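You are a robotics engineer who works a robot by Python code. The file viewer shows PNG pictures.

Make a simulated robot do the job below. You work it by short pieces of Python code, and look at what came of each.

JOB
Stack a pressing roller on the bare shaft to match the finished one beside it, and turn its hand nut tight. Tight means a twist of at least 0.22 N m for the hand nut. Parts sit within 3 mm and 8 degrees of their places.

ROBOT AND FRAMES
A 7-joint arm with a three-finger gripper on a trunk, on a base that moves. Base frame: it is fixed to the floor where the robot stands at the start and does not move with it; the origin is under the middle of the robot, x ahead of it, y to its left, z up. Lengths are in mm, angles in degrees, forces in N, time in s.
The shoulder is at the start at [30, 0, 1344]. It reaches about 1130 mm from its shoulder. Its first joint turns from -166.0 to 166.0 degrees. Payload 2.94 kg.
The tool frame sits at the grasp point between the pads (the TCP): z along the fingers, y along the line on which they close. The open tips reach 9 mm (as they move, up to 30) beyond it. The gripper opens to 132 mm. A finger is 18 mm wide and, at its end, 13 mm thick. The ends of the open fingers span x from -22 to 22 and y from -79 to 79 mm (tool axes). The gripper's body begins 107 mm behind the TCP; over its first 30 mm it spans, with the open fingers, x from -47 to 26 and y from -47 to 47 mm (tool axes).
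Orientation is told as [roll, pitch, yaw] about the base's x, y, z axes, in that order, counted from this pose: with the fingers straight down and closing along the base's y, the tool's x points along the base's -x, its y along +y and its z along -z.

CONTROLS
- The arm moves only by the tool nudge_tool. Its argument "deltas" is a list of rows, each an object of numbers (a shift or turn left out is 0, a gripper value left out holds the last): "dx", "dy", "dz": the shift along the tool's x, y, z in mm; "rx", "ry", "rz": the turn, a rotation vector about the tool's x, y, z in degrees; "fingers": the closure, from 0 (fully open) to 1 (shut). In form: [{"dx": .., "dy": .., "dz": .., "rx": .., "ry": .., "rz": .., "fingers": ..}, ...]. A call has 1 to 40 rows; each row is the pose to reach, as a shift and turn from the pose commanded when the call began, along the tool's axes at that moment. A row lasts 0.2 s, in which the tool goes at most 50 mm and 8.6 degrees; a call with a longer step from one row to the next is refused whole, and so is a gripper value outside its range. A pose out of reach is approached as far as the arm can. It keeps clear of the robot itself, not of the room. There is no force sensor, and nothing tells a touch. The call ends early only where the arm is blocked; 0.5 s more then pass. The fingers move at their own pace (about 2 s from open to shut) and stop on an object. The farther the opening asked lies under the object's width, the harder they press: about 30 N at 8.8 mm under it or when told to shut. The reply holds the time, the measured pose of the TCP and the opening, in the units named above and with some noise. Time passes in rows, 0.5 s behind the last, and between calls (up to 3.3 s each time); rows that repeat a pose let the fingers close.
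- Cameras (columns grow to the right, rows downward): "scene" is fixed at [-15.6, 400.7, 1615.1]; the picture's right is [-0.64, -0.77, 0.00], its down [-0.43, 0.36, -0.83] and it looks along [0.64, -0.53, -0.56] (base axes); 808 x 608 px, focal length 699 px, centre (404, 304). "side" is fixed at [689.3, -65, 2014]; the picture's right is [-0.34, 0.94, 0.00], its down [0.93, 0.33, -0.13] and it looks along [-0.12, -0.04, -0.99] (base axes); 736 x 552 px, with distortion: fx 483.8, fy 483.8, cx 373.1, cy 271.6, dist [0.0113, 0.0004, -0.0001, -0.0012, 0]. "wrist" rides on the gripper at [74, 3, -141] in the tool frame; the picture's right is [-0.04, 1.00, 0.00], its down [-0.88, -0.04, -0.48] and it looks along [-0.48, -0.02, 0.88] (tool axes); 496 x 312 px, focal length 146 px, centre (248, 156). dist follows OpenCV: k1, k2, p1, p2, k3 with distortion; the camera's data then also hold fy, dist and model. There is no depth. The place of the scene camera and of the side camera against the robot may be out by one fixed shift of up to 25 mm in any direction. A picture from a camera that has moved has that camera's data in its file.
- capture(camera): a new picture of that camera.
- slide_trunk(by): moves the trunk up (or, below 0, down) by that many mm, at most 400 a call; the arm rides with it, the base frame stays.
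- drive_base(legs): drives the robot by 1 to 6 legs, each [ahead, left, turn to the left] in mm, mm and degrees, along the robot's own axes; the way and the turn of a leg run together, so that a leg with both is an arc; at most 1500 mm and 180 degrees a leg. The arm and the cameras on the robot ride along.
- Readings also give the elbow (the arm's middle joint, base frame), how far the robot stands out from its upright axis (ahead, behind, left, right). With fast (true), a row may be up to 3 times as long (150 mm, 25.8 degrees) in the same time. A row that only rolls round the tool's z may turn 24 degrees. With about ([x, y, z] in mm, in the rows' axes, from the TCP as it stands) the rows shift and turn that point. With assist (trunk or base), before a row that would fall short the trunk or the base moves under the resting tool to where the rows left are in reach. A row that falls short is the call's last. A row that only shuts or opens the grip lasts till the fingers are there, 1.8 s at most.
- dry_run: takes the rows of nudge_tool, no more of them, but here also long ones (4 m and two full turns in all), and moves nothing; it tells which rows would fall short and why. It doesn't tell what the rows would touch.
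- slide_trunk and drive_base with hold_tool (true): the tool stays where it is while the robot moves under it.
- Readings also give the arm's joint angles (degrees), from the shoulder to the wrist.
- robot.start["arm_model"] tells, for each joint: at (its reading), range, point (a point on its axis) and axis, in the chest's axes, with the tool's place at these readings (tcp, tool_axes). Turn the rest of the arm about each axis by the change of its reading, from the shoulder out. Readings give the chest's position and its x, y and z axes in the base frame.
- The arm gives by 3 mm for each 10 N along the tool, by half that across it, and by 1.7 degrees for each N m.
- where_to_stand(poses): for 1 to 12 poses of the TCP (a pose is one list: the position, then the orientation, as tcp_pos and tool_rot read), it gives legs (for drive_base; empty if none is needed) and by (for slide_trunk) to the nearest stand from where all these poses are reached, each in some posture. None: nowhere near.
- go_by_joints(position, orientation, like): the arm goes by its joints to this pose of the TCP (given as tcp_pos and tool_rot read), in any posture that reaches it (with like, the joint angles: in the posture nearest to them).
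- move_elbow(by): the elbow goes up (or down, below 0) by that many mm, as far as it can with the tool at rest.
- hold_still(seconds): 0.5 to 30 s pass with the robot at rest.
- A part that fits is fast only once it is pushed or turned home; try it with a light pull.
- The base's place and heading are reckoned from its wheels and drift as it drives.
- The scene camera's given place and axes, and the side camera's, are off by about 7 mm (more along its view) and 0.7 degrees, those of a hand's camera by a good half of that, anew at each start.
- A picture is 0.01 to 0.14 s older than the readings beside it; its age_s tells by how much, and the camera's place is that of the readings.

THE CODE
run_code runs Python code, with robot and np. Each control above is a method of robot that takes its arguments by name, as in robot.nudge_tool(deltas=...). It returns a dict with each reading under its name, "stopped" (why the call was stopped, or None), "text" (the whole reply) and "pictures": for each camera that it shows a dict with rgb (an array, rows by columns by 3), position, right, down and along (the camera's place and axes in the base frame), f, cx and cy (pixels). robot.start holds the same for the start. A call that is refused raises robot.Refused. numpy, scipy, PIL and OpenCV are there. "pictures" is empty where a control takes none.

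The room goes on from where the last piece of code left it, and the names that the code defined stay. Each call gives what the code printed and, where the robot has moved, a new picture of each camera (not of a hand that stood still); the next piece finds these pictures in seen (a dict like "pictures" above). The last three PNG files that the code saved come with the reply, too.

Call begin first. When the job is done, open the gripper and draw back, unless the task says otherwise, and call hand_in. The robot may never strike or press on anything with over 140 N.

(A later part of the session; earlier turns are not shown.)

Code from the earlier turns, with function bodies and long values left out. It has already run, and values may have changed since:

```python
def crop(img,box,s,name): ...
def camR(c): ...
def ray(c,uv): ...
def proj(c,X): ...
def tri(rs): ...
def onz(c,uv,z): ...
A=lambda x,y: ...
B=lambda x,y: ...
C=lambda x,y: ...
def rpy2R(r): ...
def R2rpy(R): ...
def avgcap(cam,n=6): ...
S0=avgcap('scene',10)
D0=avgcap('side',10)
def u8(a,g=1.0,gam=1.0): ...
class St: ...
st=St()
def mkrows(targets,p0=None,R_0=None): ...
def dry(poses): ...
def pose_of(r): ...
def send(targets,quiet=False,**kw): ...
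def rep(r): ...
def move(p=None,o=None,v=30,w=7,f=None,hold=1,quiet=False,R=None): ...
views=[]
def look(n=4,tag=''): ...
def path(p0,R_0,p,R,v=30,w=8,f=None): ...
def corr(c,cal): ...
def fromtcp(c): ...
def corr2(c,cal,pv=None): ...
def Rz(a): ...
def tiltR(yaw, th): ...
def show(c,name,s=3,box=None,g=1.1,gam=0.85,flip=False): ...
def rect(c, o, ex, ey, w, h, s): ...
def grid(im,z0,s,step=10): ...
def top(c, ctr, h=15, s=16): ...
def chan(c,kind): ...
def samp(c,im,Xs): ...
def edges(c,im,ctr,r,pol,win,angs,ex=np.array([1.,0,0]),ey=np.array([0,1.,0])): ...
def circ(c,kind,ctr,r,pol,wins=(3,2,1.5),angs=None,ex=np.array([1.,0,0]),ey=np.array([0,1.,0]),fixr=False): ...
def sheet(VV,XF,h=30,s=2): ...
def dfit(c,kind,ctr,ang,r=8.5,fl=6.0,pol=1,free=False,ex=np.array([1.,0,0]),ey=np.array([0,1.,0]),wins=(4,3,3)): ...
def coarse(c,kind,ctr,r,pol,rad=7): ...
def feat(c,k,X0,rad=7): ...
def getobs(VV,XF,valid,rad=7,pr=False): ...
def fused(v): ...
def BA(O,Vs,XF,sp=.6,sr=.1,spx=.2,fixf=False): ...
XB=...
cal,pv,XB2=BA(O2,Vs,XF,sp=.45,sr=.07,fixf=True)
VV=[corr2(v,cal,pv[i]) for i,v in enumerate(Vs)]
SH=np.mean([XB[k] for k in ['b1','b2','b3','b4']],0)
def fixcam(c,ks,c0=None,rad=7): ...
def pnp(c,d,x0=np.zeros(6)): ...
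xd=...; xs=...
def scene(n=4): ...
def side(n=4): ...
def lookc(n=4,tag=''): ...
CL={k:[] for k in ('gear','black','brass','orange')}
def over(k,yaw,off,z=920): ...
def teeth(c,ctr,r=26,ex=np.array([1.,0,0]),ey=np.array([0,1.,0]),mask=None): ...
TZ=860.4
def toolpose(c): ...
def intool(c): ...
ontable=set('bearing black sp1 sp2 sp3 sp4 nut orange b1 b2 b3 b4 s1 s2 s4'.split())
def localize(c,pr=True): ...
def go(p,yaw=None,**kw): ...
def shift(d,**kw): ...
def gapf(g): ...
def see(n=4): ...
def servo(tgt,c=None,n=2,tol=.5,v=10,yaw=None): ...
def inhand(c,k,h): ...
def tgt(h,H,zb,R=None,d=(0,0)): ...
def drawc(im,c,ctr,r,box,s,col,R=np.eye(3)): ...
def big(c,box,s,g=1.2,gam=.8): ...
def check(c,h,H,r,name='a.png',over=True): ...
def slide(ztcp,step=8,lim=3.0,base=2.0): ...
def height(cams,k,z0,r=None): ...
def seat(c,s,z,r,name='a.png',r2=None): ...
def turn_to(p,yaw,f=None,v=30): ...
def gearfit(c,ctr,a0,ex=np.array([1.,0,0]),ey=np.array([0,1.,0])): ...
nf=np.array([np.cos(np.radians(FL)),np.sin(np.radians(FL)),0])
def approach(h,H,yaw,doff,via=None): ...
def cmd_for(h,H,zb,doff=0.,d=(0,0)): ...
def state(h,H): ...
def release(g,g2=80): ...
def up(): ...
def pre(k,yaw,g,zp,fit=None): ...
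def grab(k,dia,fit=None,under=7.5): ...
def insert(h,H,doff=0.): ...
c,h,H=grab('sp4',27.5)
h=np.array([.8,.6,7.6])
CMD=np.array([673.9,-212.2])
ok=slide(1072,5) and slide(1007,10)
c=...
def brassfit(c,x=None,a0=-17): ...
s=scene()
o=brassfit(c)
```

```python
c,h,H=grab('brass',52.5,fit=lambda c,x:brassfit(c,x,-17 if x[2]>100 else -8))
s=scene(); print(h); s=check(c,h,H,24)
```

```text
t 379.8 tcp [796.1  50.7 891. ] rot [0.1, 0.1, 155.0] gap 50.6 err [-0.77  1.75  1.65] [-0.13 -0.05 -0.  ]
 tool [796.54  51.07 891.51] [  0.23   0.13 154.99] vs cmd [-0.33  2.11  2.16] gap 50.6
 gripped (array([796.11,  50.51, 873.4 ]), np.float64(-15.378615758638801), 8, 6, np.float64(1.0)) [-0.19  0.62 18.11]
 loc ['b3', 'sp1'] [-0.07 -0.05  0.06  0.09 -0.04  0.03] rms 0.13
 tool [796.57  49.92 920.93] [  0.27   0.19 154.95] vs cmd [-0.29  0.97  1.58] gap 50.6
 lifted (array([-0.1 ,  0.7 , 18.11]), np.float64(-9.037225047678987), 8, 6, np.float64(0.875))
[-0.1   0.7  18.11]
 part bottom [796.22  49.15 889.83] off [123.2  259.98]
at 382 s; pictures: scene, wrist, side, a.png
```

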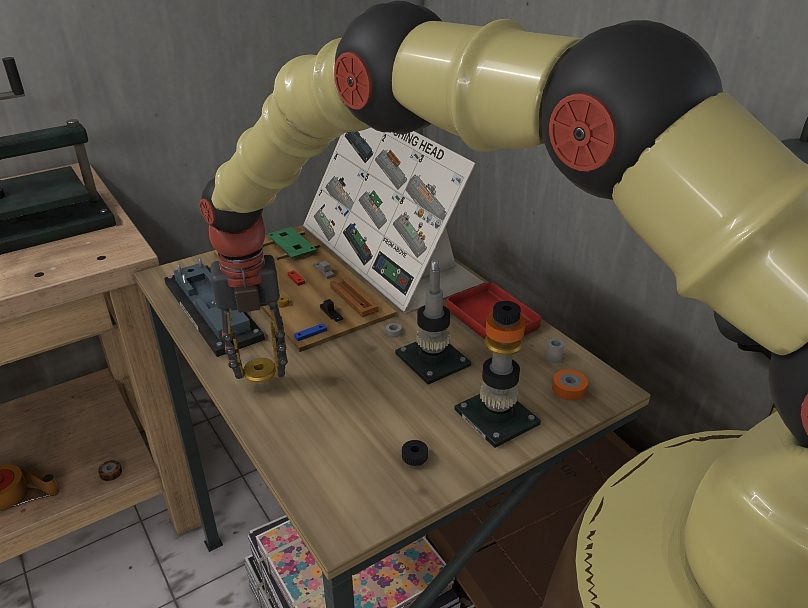

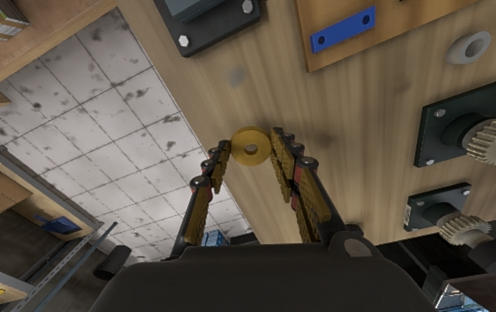

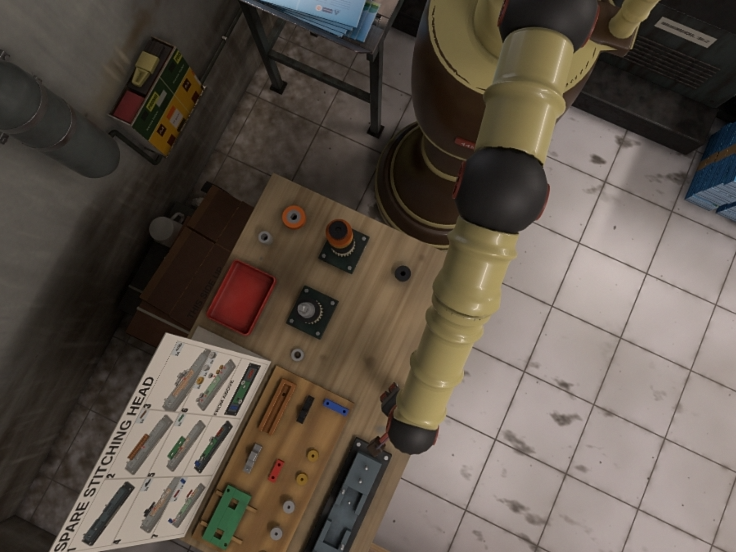

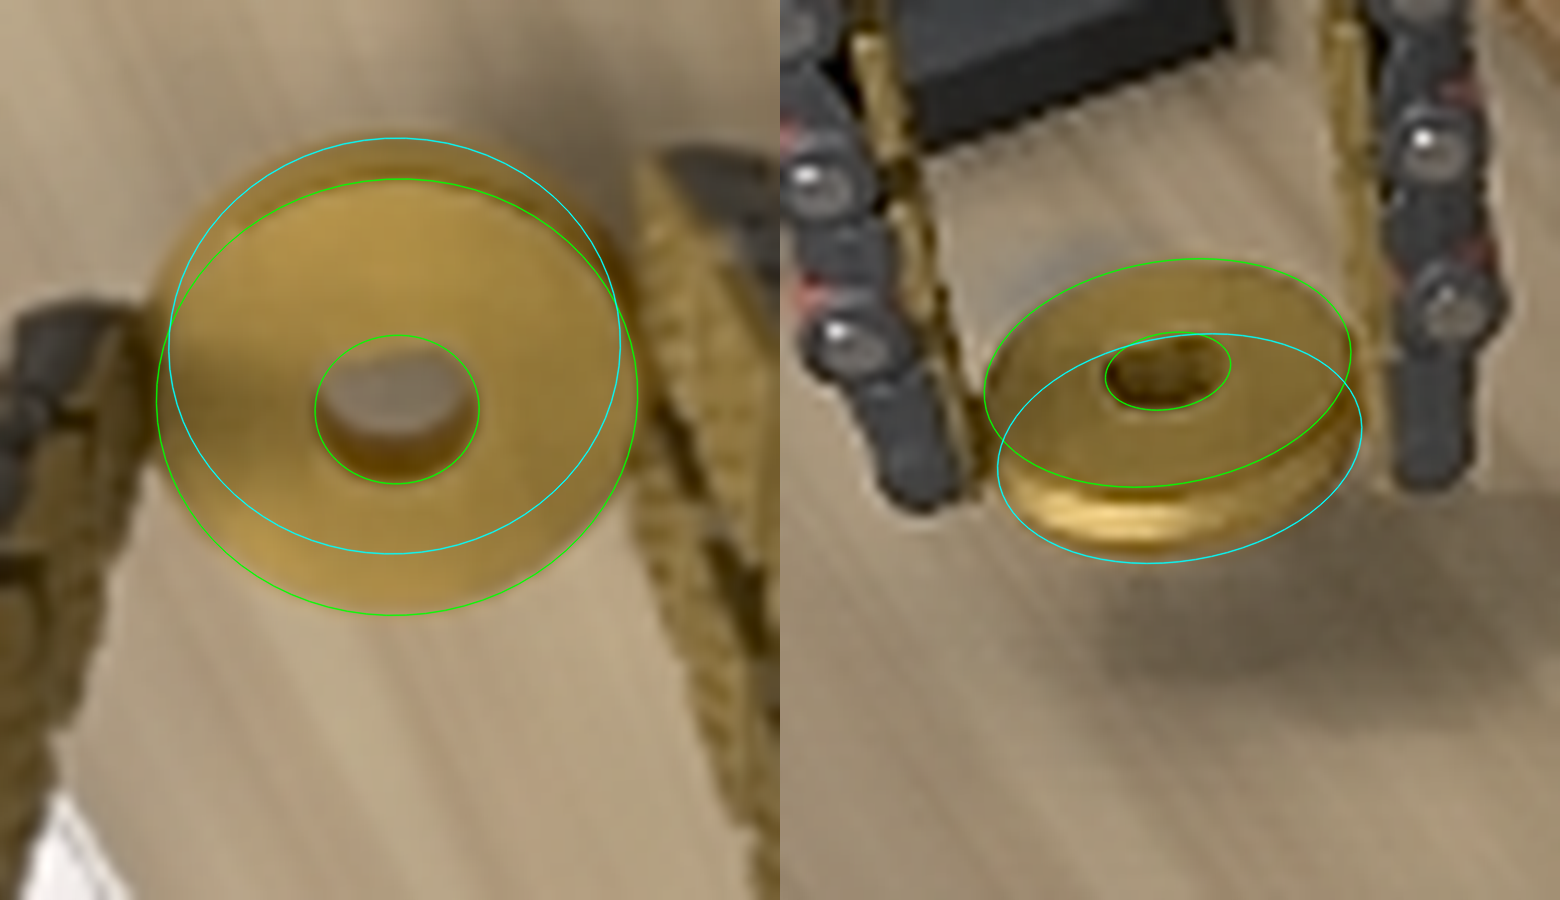

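```python
c=approach(h,H,-104.8,.7,via=[790,50,1000]); print(brassfit(intool(c),h,-8)); s=check(c,h,H,24)
```

```text
t 390.5 tcp [ 650.5  -80.7 1120.1] rot [0.1, 0.1, -104.6] gap 50.6 err [-0.7  0.5  1.9] [ 0.07 -0.12  0.2 ]
t 393.3 tcp [ 673.8 -211.7 1115.5] rot [0.0, 0.1, -104.7] gap 50.6 err [ 0.17 -0.65  1.19] [ 0.1  -0.03  0.1 ]
 loc ['b3', 's2', 's4', 'sp1', 'b1', 'nut', 'b4'] [ 0.41  0.17 -0.57 -0.02  0.    0.06] rms 0.08
 tool [ 673.85 -211.29 1116.15] [  -0.06    0.09 -104.76] vs cmd [ 0.22 -0.24  1.84] gap 50.6
 loc ['b3', 's2', 's1', 'sp1', 'b1', 'nut', 'b4'] [ 0.43  0.38 -0.12 -0.04  0.01  0.03] rms 0.09
 tool [ 670.7  -208.79 1094.8 ] [   0.02    0.04 -104.75] vs cmd [-1.54  0.88  2.53] gap 50.6
 bottom [ 671.37 -209.05 1063.69] [-1.64  1.77]
(array([-0.21,  0.5 , 18.11]), np.float64(-5.918741883919807), 8, 6, np.float64(0.9111111111111111))
 part bottom [ 671.37 -209.05 1063.69] off [-1.64  1.77]
at 396 s; pictures: scene, wrist, side, a.png
```

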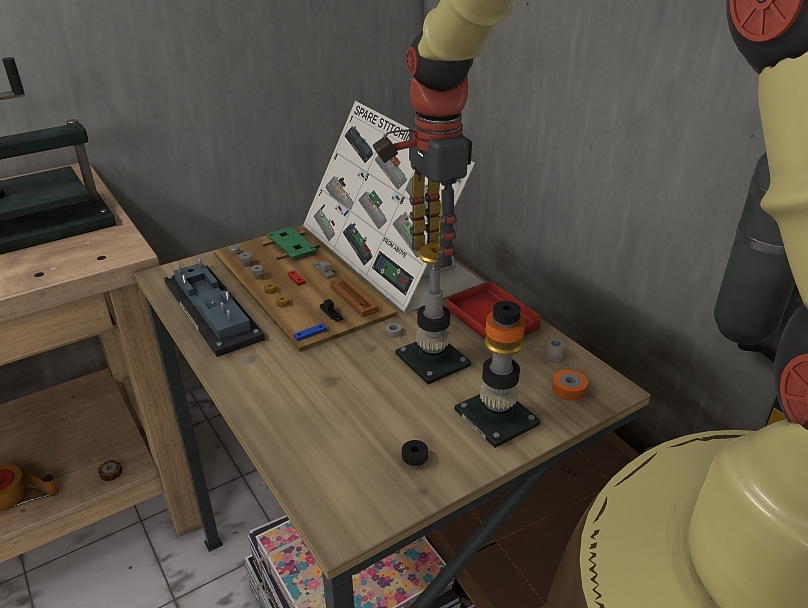

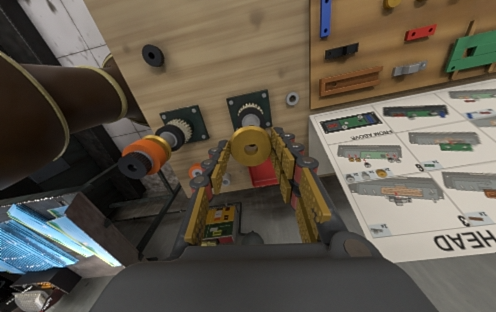

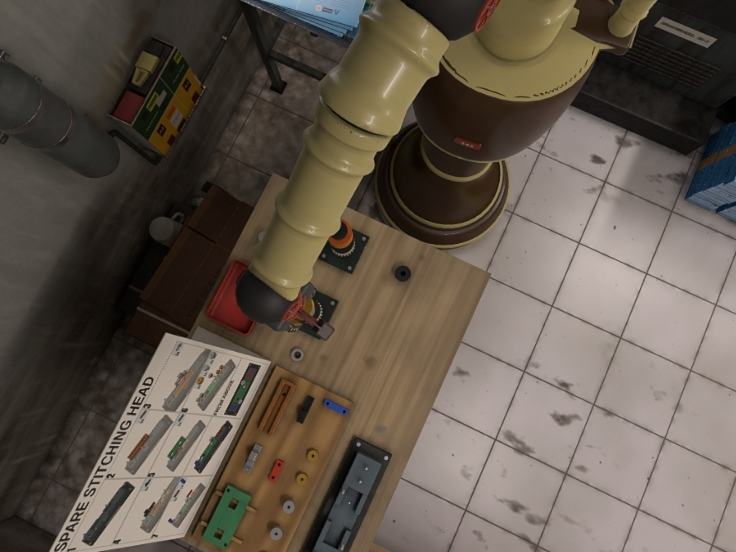

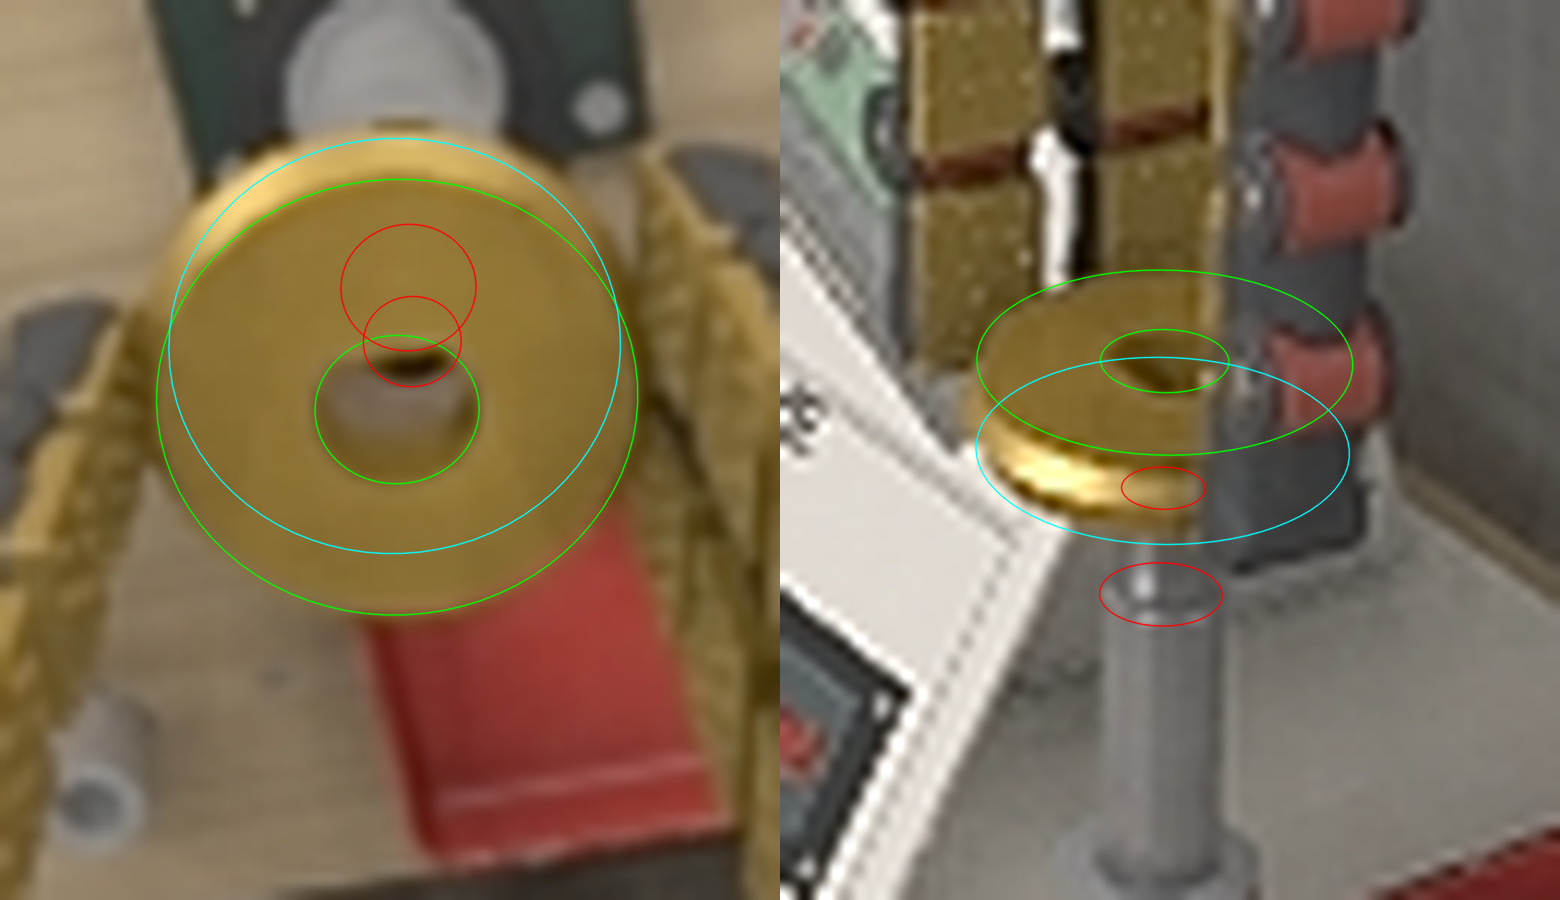

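```python
def insert(h,H,doff=0.,zend=1036.5):
    global CMD
    def step(zb,do,v,gain):
        global CMD
        move(cmd_for(h,H,zb,do),v=v,quiet=True); c=state(h,H)
        CMD=CMD-gain*np.clip(c['pb'][:2]-SH[:2]-[0,.15]-nf[:2]*do,-1.5,1.5); return c
    c=step(1061,doff,1.5,.6); c=step(1058.5,doff,1.5,.5); c=step(1052,doff,1.5,.4)
    if c['pb'][2]>1054.3: print('blocked at tip'); return c,False
    c=step(1042.5,0,2,.5)
    if c['pb'][2]>1044.8: print('blocked on thread'); return c,False
    c=step(zend,0,1,0)
    return c,c['pb'][2]<zend+2
CMD=np.array([674.3,-211.7])
c,ok=insert(h,H,.6); print(ok,CMD); s=check(c,h,H,24)
```

```text
loc ['b3', 's2', 's1', 's4', 'sp1', 'b1', 'nut', 'b4'] [ 0.23  0.65 -0.47 -0.03 -0.03  0.03] rms 0.1
 tool [ 672.02 -209.52 1093.31] [  -0.01    0.02 -104.79] vs cmd [-1.69  1.31  3.2 ] gap 50.6
 bottom [ 672.67 -209.79 1062.2 ] off [-0.34  1.03] lag 1.2035826688897941
 loc ['b3', 's2', 's1', 's4', 'sp1', 'b1', 'nut', 'b4'] [ 0.08  0.35 -0.18 -0.03 -0.04  0.03] rms 0.09
 tool [ 672.32 -209.76 1090.19] [  -0.02    0.03 -104.78] vs cmd [-1.64  1.24  2.58] gap 50.6
 bottom [ 672.96 -210.02 1059.08] off [-0.05  0.8 ] lag 0.582988545586204
 loc ['b3', 's2', 's1', 's4', 'sp1', 'b1', 'nut', 'b4'] [-0.12 -0.19  0.42  0.   -0.03 -0.01] rms 0.07
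 tool [ 673.57 -208.93 1084.78] [  -0.04    0.02 -104.78] vs cmd [-0.44  2.1   3.67] gap 50.6
 bottom [ 674.2  -209.19 1053.67] off [1.19 1.63] lag 1.6722159517769342
 loc ['b3', 's2', 's1', 's4', 'sp1', 'b1', 'nut', 'b4'] [ 0.13  0.44 -1.12 -0.02 -0.03  0.03] rms 0.09
 tool [ 673.53 -209.96 1074.46] [  -0.05   -0.   -104.74] vs cmd [0.03 2.02 2.85] gap 50.6
 bottom [ 674.15 -210.23 1043.35] off [1.14 0.6 ] lag 0.8530758378421979
 loc ['b3', 's2', 's1', 's4', 'sp1', 'b1', 'nut', 'b4'] [ 0.07  0.13 -0.6  -0.01 -0.08  0.02] rms 0.06
 tool [ 672.7  -210.82 1067.82] [  -0.08    0.07 -104.76] vs cmd [-0.23  1.38  2.21] gap 50.6
 bottom [ 673.32 -211.04 1036.71] off [ 0.31 -0.22] lag 0.21289833837545302
True [ 673.58 -212.48]
 part bottom [ 673.32 -211.04 1036.71] off [ 0.31 -0.22]
at 405 s; pictures: scene, wrist, side, a.png
```

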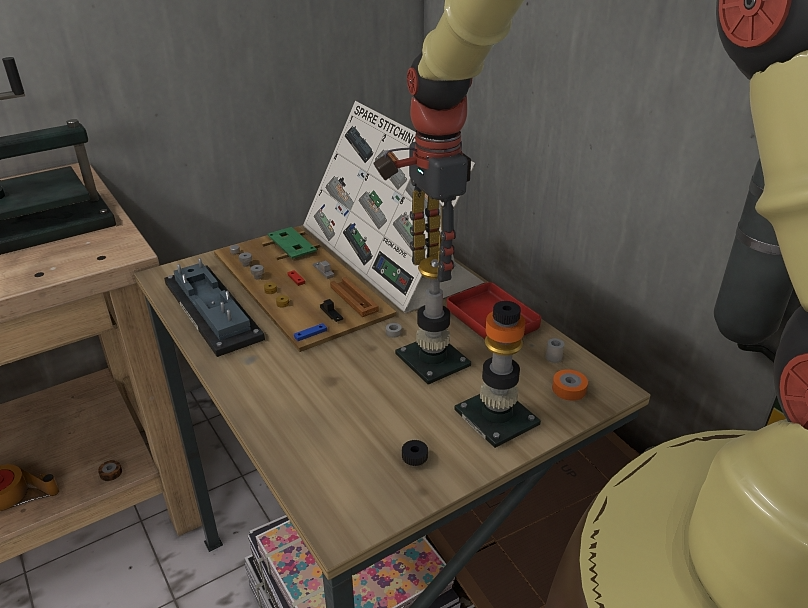

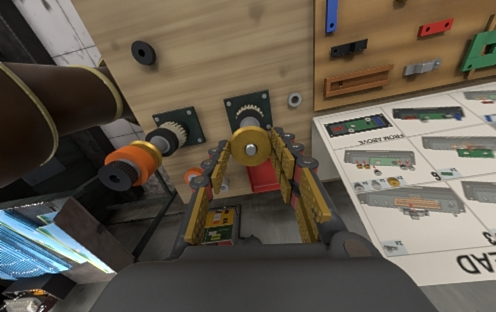

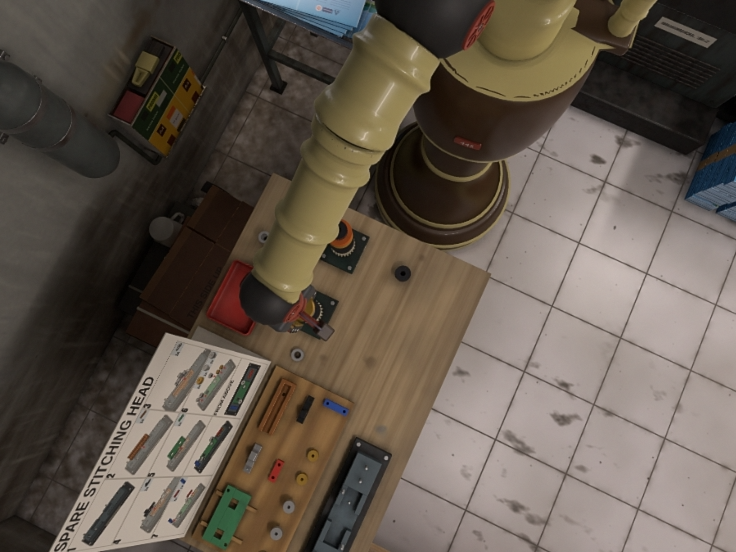

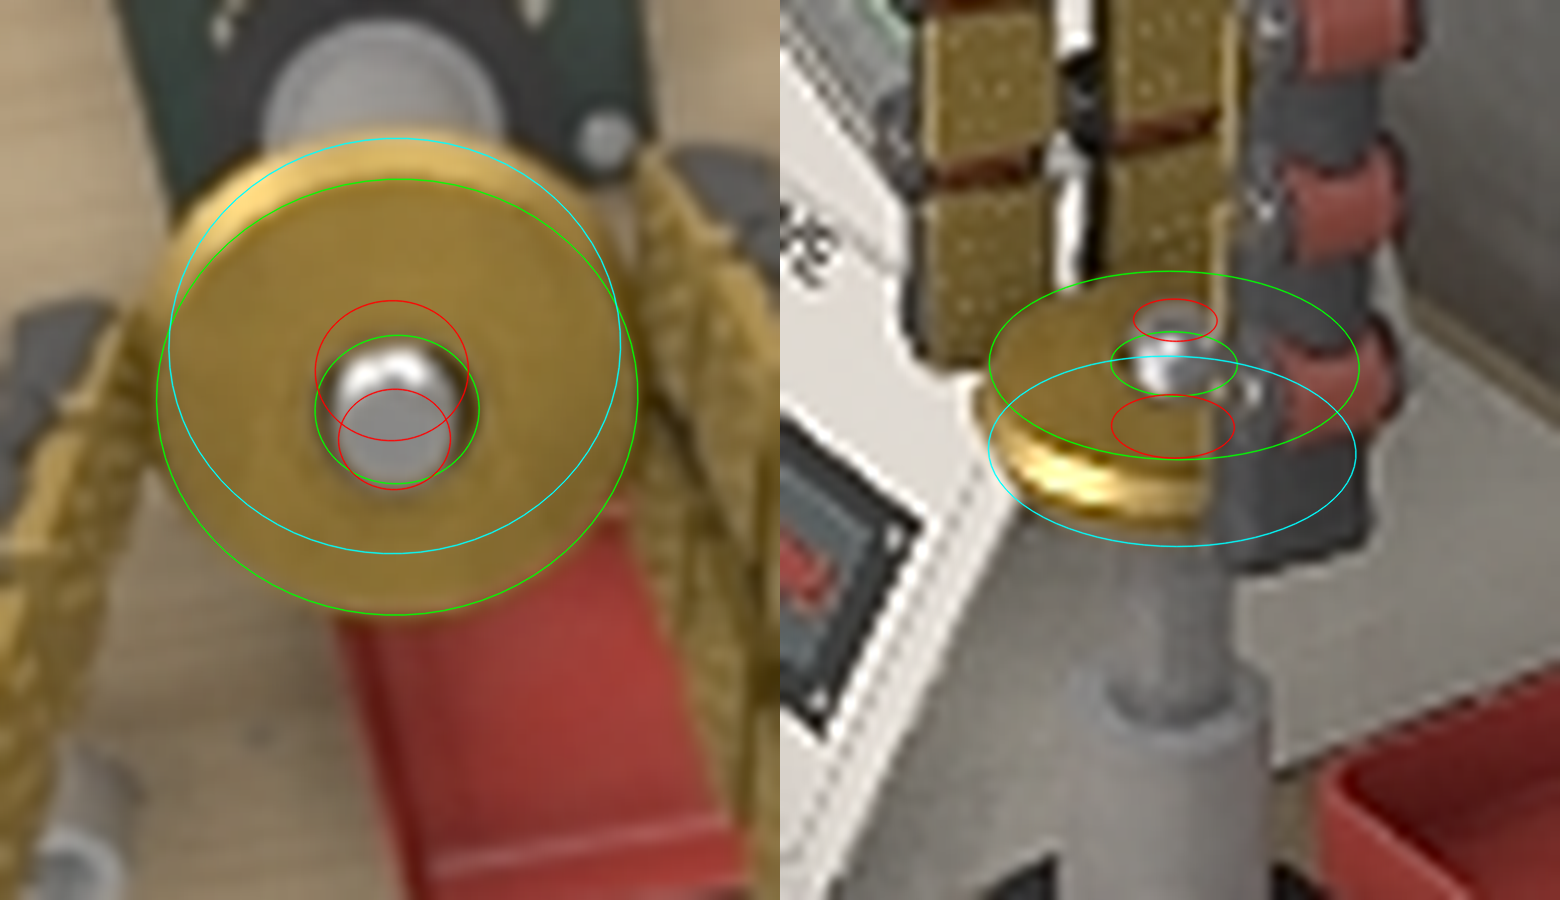

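```python
ok=slide(1058,5) and slide(1030.6,8); print(ok)
c=state(h,H)
if ok:
    c,s=release(50.6,80); seat(c,s,1011.5,24,'a.png'); up()
v=VV[13]
for nm,uv,z in [('board a',(460,175),868),('board b',(520,480),868),('board a low',(468,165),860.4),('poster corner',(458,138),862),('poster bottom',(0,110),862),('brown',(445,300),875),('brown2',(432,235),875)]:
    print(nm,onz(v,(uv[0]/3,uv[1]/3),z))
Sc=corr(S0,xs); Dc=corr(D0,xd)
print('poster top near',tri([ray(Sc,(475,162)),ray(Dc,(165,334))]))
print('poster bottom near',tri([ray(Sc,(404,311)),ray(Dc,(271,361))]))
```

```text
z 1061.8 err [0.17 1.6  1.19] [-0.1, 0.1, -104.7]
  z 1057.6 err [1.57 1.1  1.6 ] [0.0, 0.2, -104.7]
  z 1050.9 err [-0.03  1.7   2.9 ] [0.0, 0.2, -104.7]
  z 1042.8 err [1.17 3.1  2.8 ] [0.0, 0.1, -104.7]
  z 1033.9 err [-0.13  0.9   1.9 ] [-0.1, 0.2, -104.7]
  z 1030.9 err [-0.13  1.6   2.3 ] [0.0, 0.1, -104.7]
True
 loc ['b3', 's2', 's1', 'sp3', 's4', 'sp1', 'b1', 'nut'] [ 0.13  0.45  0.2   0.   -0.03 -0.02] rms 0.08
 tool [ 672.58 -210.25 1031.3 ] [  -0.02    0.03 -104.72] vs cmd [-0.35  1.95  2.7 ] gap 50.6
 bottom [ 673.23 -210.51 1000.19] off [0.21 0.32] lag 0.7041455846429017
t 411.8 tcp [ 672.1 -211.8 1031.9] rot [-0.1, 0.2, -104.7] gap 80.4 err [-0.83  0.4   3.3 ] [0.22 0.05 0.1 ]
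 loc ['b3', 's2', 's1', 's4', 'sp1', 'b1', 'nut', 'b4'] [ 0.21 -0.2   0.33  0.06 -0.02  0.02] rms 0.11
 tool [ 672.41 -211.17 1031.41] [  -0.21    0.14 -104.74] vs cmd [-0.51  1.03  2.81] gap 80.4
board a [ 814.75 -246.44  868.  ]
board b [836.53 -66.79 868.  ]
board a low [ 813.09 -251.47  860.4 ]
poster corner [ 813.4  -262.68  862.  ]
poster bottom [1036.69 -285.09  862.  ]
brown [ 840.41 -188.08  875.  ]
brown2 [ 835.24 -220.24  875.  ]
poster top near (array([ 798.9 , -413.  , 1125.55]), [np.float64(1.1058736328367744), np.float64(1.1058736328369787)])
poster bottom near (array([ 811.08, -261.73,  866.95]), [np.float64(0.7430301050744135), np.float64(0.7430301050745174)])
at 414 s; pictures: scene, wrist, side, a.png
```

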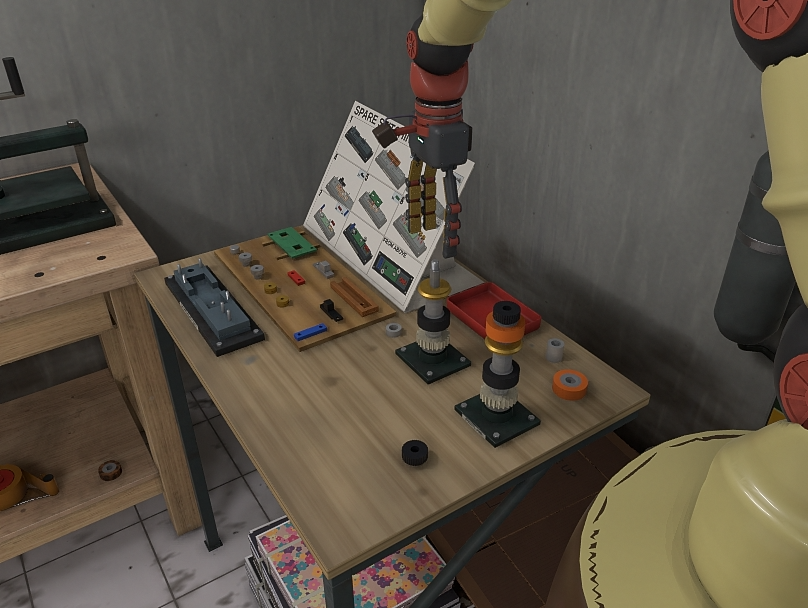

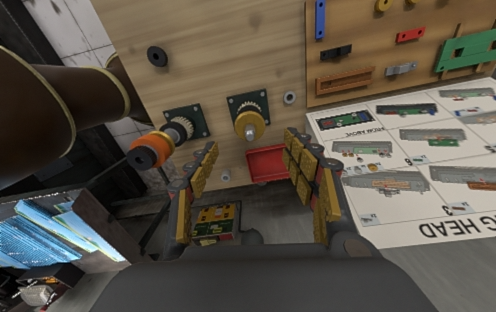

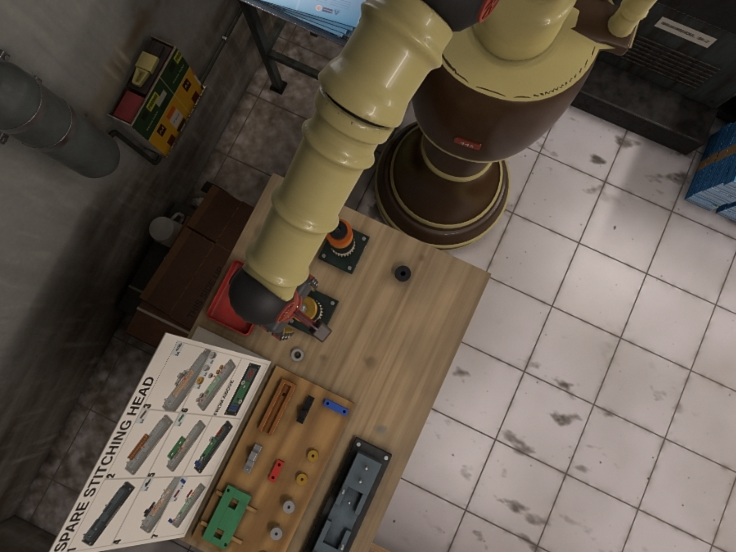

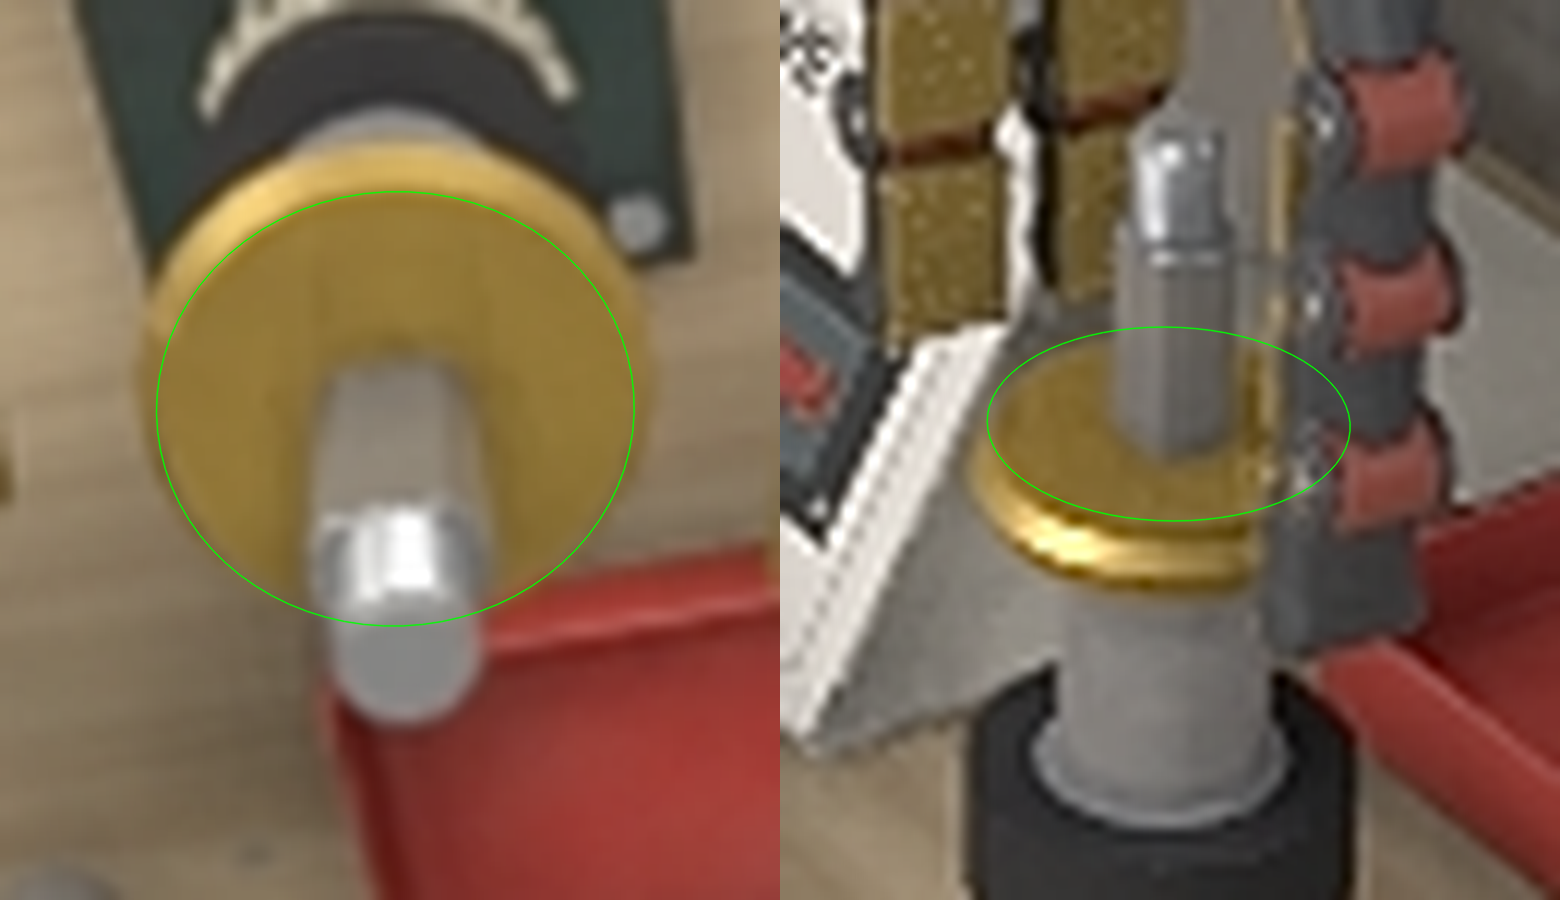

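```python
turn_to([777,-208.6,1112],-96,f=gapf(42))
c=pre('sp1',-96,42,892); show(c,'b.png',8,(188,90,308,200)); s=scene(); show(s,'a.png',6,(330,170,480,380))
```

```text
t 415.5 tcp [ 777.  -209.3 1113.6] rot [0.0, -0.2, -96.2] gap 42.5 err [-1.2  0.5  3.4] [-0.2   0.02 -0.2 ]
t 417.0 tcp [ 776.7 -205.8 1001.4] rot [0.0, -0.2, -96.2] gap 42.5 err [-1.53  4.02  3.2 ] [-0.2   0.02 -0.2 ]
 loc ['b3', 'sp1', 'b1'] [-0.02  0.23  0.04 -0.02 -0.01 -0.06] rms 0.04
 tool [ 777.68 -207.16  914.31] [ -0.07  -0.2  -96.15] vs cmd [-0.55  2.66  1.88] gap 42.5
 part (array([ 777.05, -208.68,  872.24]), np.float64(8.113895138715815), np.float64(1.0))
 loc ['b3', 'sp1', 'b1'] [-0.06  1.02  0.41 -0.03 -0.01 -0.07] rms 0.06
 tool [ 777.16 -210.39  895.6 ] [ -0.08  -0.23 -96.15] vs cmd [-0.44  0.94  1.48] gap 42.5
 loc ['b3', 'sp1', 'b1'] [ 0.68 -0.11  0.25  0.01  0.02 -0.03] rms 0.07
 tool [ 776.78 -207.97  892.06] [ -0.08  -0.2  -96.11] vs cmd [-0.71  1.65  1.54] gap 42.5
 part (array([ 777.07, -208.66,  872.24]), np.float64(8.160874948897174), np.float64(1.0)) in tool [-0.59  0.4  19.83]
at 422 s; pictures: scene, wrist, side, b.png, a.png
```

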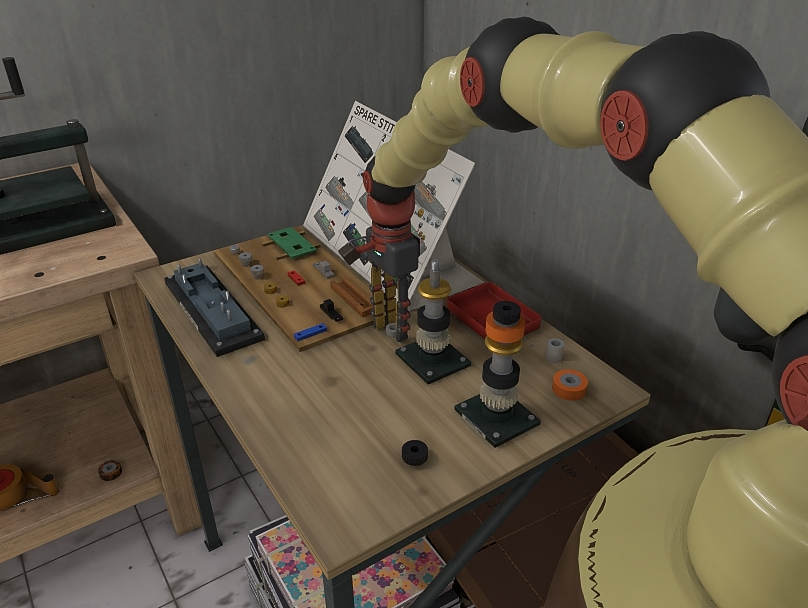

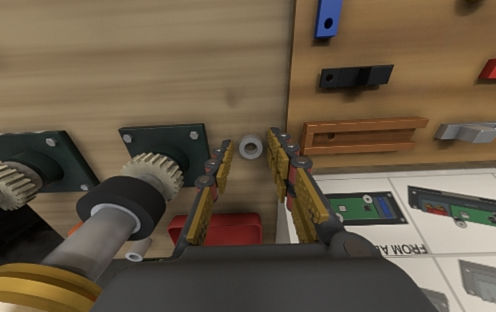

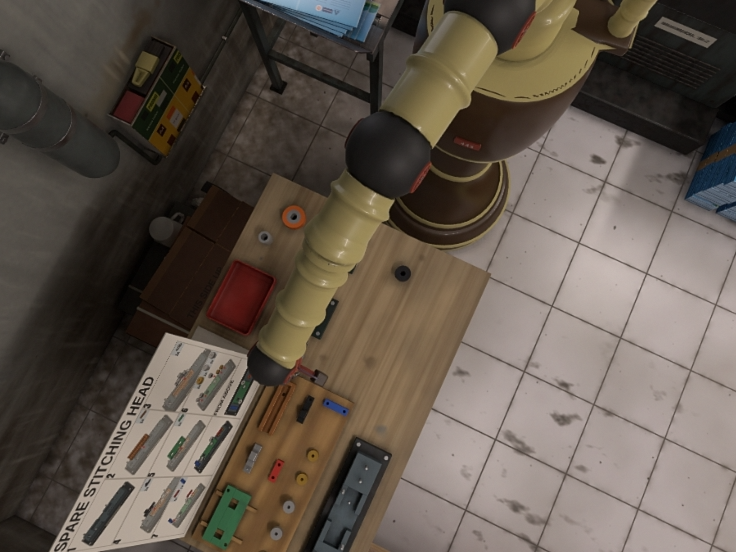

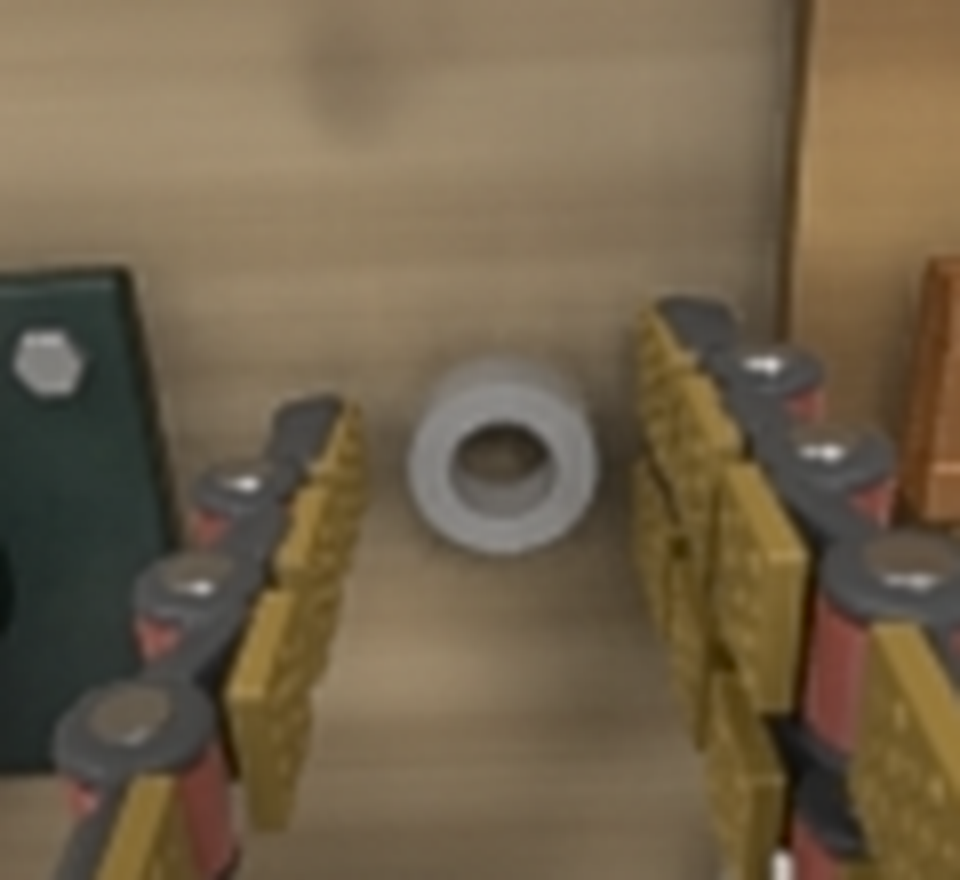

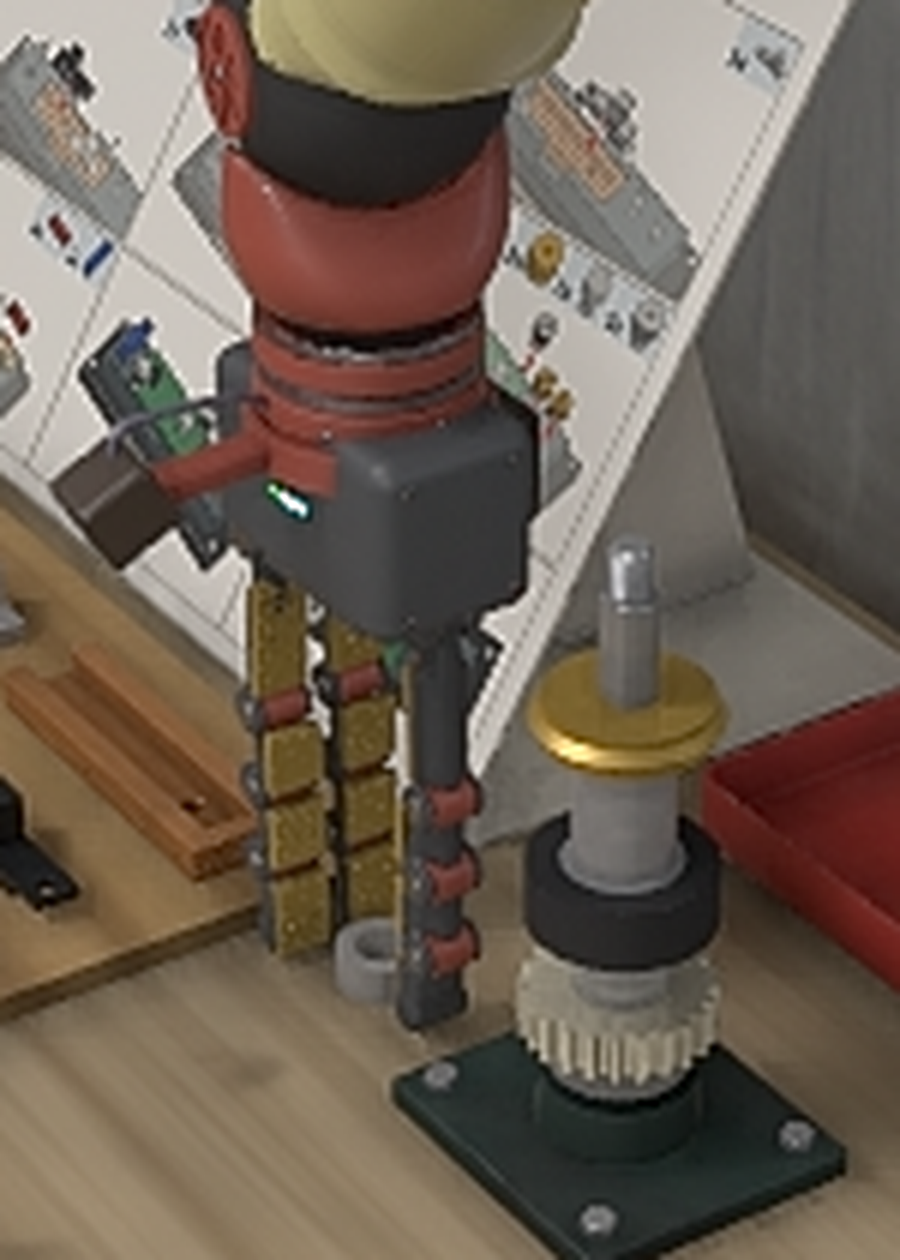

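```python
def grab(k,dia,fit=None,under=7.5):
    move(f=gapf(dia+5),hold=1,quiet=True); move(f=gapf(dia-under),hold=3); ontable.discard(k)
    c=see(); o=(fit or (lambda c,x:feat(c,k,x,2.1)))(c,XB[k]); h=c['R'].T@(o[0]-c['p']); print(' gripped',o,h)
    shift([0,0,30],v=8,quiet=True); c=see(); o=(fit or (lambda c,x:feat(c,k,x,2.1)))(intool(c),h); print(' lifted',o)
    return c,h,XB[k][2]-TZ
c,h,H=grab('sp1',27.5)
c=approach(h,H,-90,0,via=[777,-208.6,1120]); print(feat(intool(c),'sp1',h,2.1)); s=check(c,h,H,14)
```

```text
t 424.6 tcp [ 776.  -207.9  892.6] rot [-0.4, -0.1, -96.1] gap 26.7 err [-1.48  1.72  2.08] [-0.06  0.41 -0.1 ]
 loc ['b3', 'b1'] [ 1.14  0.29  0.16 -0.02  0.03  0.  ] rms 0.02
 tool [ 776.87 -208.13  892.71] [ -0.39  -0.09 -96.13] vs cmd [-0.61  1.49  2.19] gap 26.7
 gripped (array([ 777.21, -208.49,  872.24]), np.float64(8.2594541705878), np.float64(1.0)) [-0.29  0.52 20.47]
 loc ['b3', 's2', 'b1', 'b4'] [ 0.22  0.64  0.24 -0.01 -0.01 -0.03] rms 0.16
 tool [ 776.91 -207.84  922.71] [ -0.36  -0.06 -96.16] vs cmd [-0.57  1.78  2.2 ] gap 26.7
 lifted (array([-0.16,  0.57, 20.47]), np.float64(8.398068086858483), np.float64(0.9861111111111112))
t 432.1 tcp [ 649.7  -77.9 1120.5] rot [-0.2, 0.1, -90.1] gap 26.7 err [-1.5  3.3  2.3] [ 0.1  0.2 -0.1]
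t 434.8 tcp [ 673.8 -208.8 1120.1] rot [-0.2, 0.2, -90.1] gap 26.7 err [0.1  2.93 4.59] [ 0.2  0.2 -0.1]
 loc ['b3', 's2', 's1', 'sp3', 's4', 'b1', 'nut', 'orange'] [ 0.25  0.18 -0.22 -0.04  0.    0.02] rms 0.1
 tool [ 673.16 -209.05 1119.73] [ -0.21   0.14 -90.22] vs cmd [-0.53  2.68  4.22] gap 26.7
 loc ['b3', 's2', 's1', 's4', 'b1', 'nut', 'orange'] [ 0.34  0.36 -0.78 -0.05 -0.03  0.04] rms 0.09
 tool [ 672.65 -211.66 1093.79] [ -0.23   0.12 -90.23] vs cmd [-0.5   1.62  2.69] gap 26.7
 bottom [ 673.03 -211.89 1061.47] [ 0.02 -1.06]
(array([-0.29,  0.56, 20.47]), np.float64(8.401974012769667), np.float64(0.888888888888889))
 part bottom [ 673.03 -211.89 1061.47] off [ 0.02 -1.06]
at 437 s; pictures: scene, wrist, side, a.png
```

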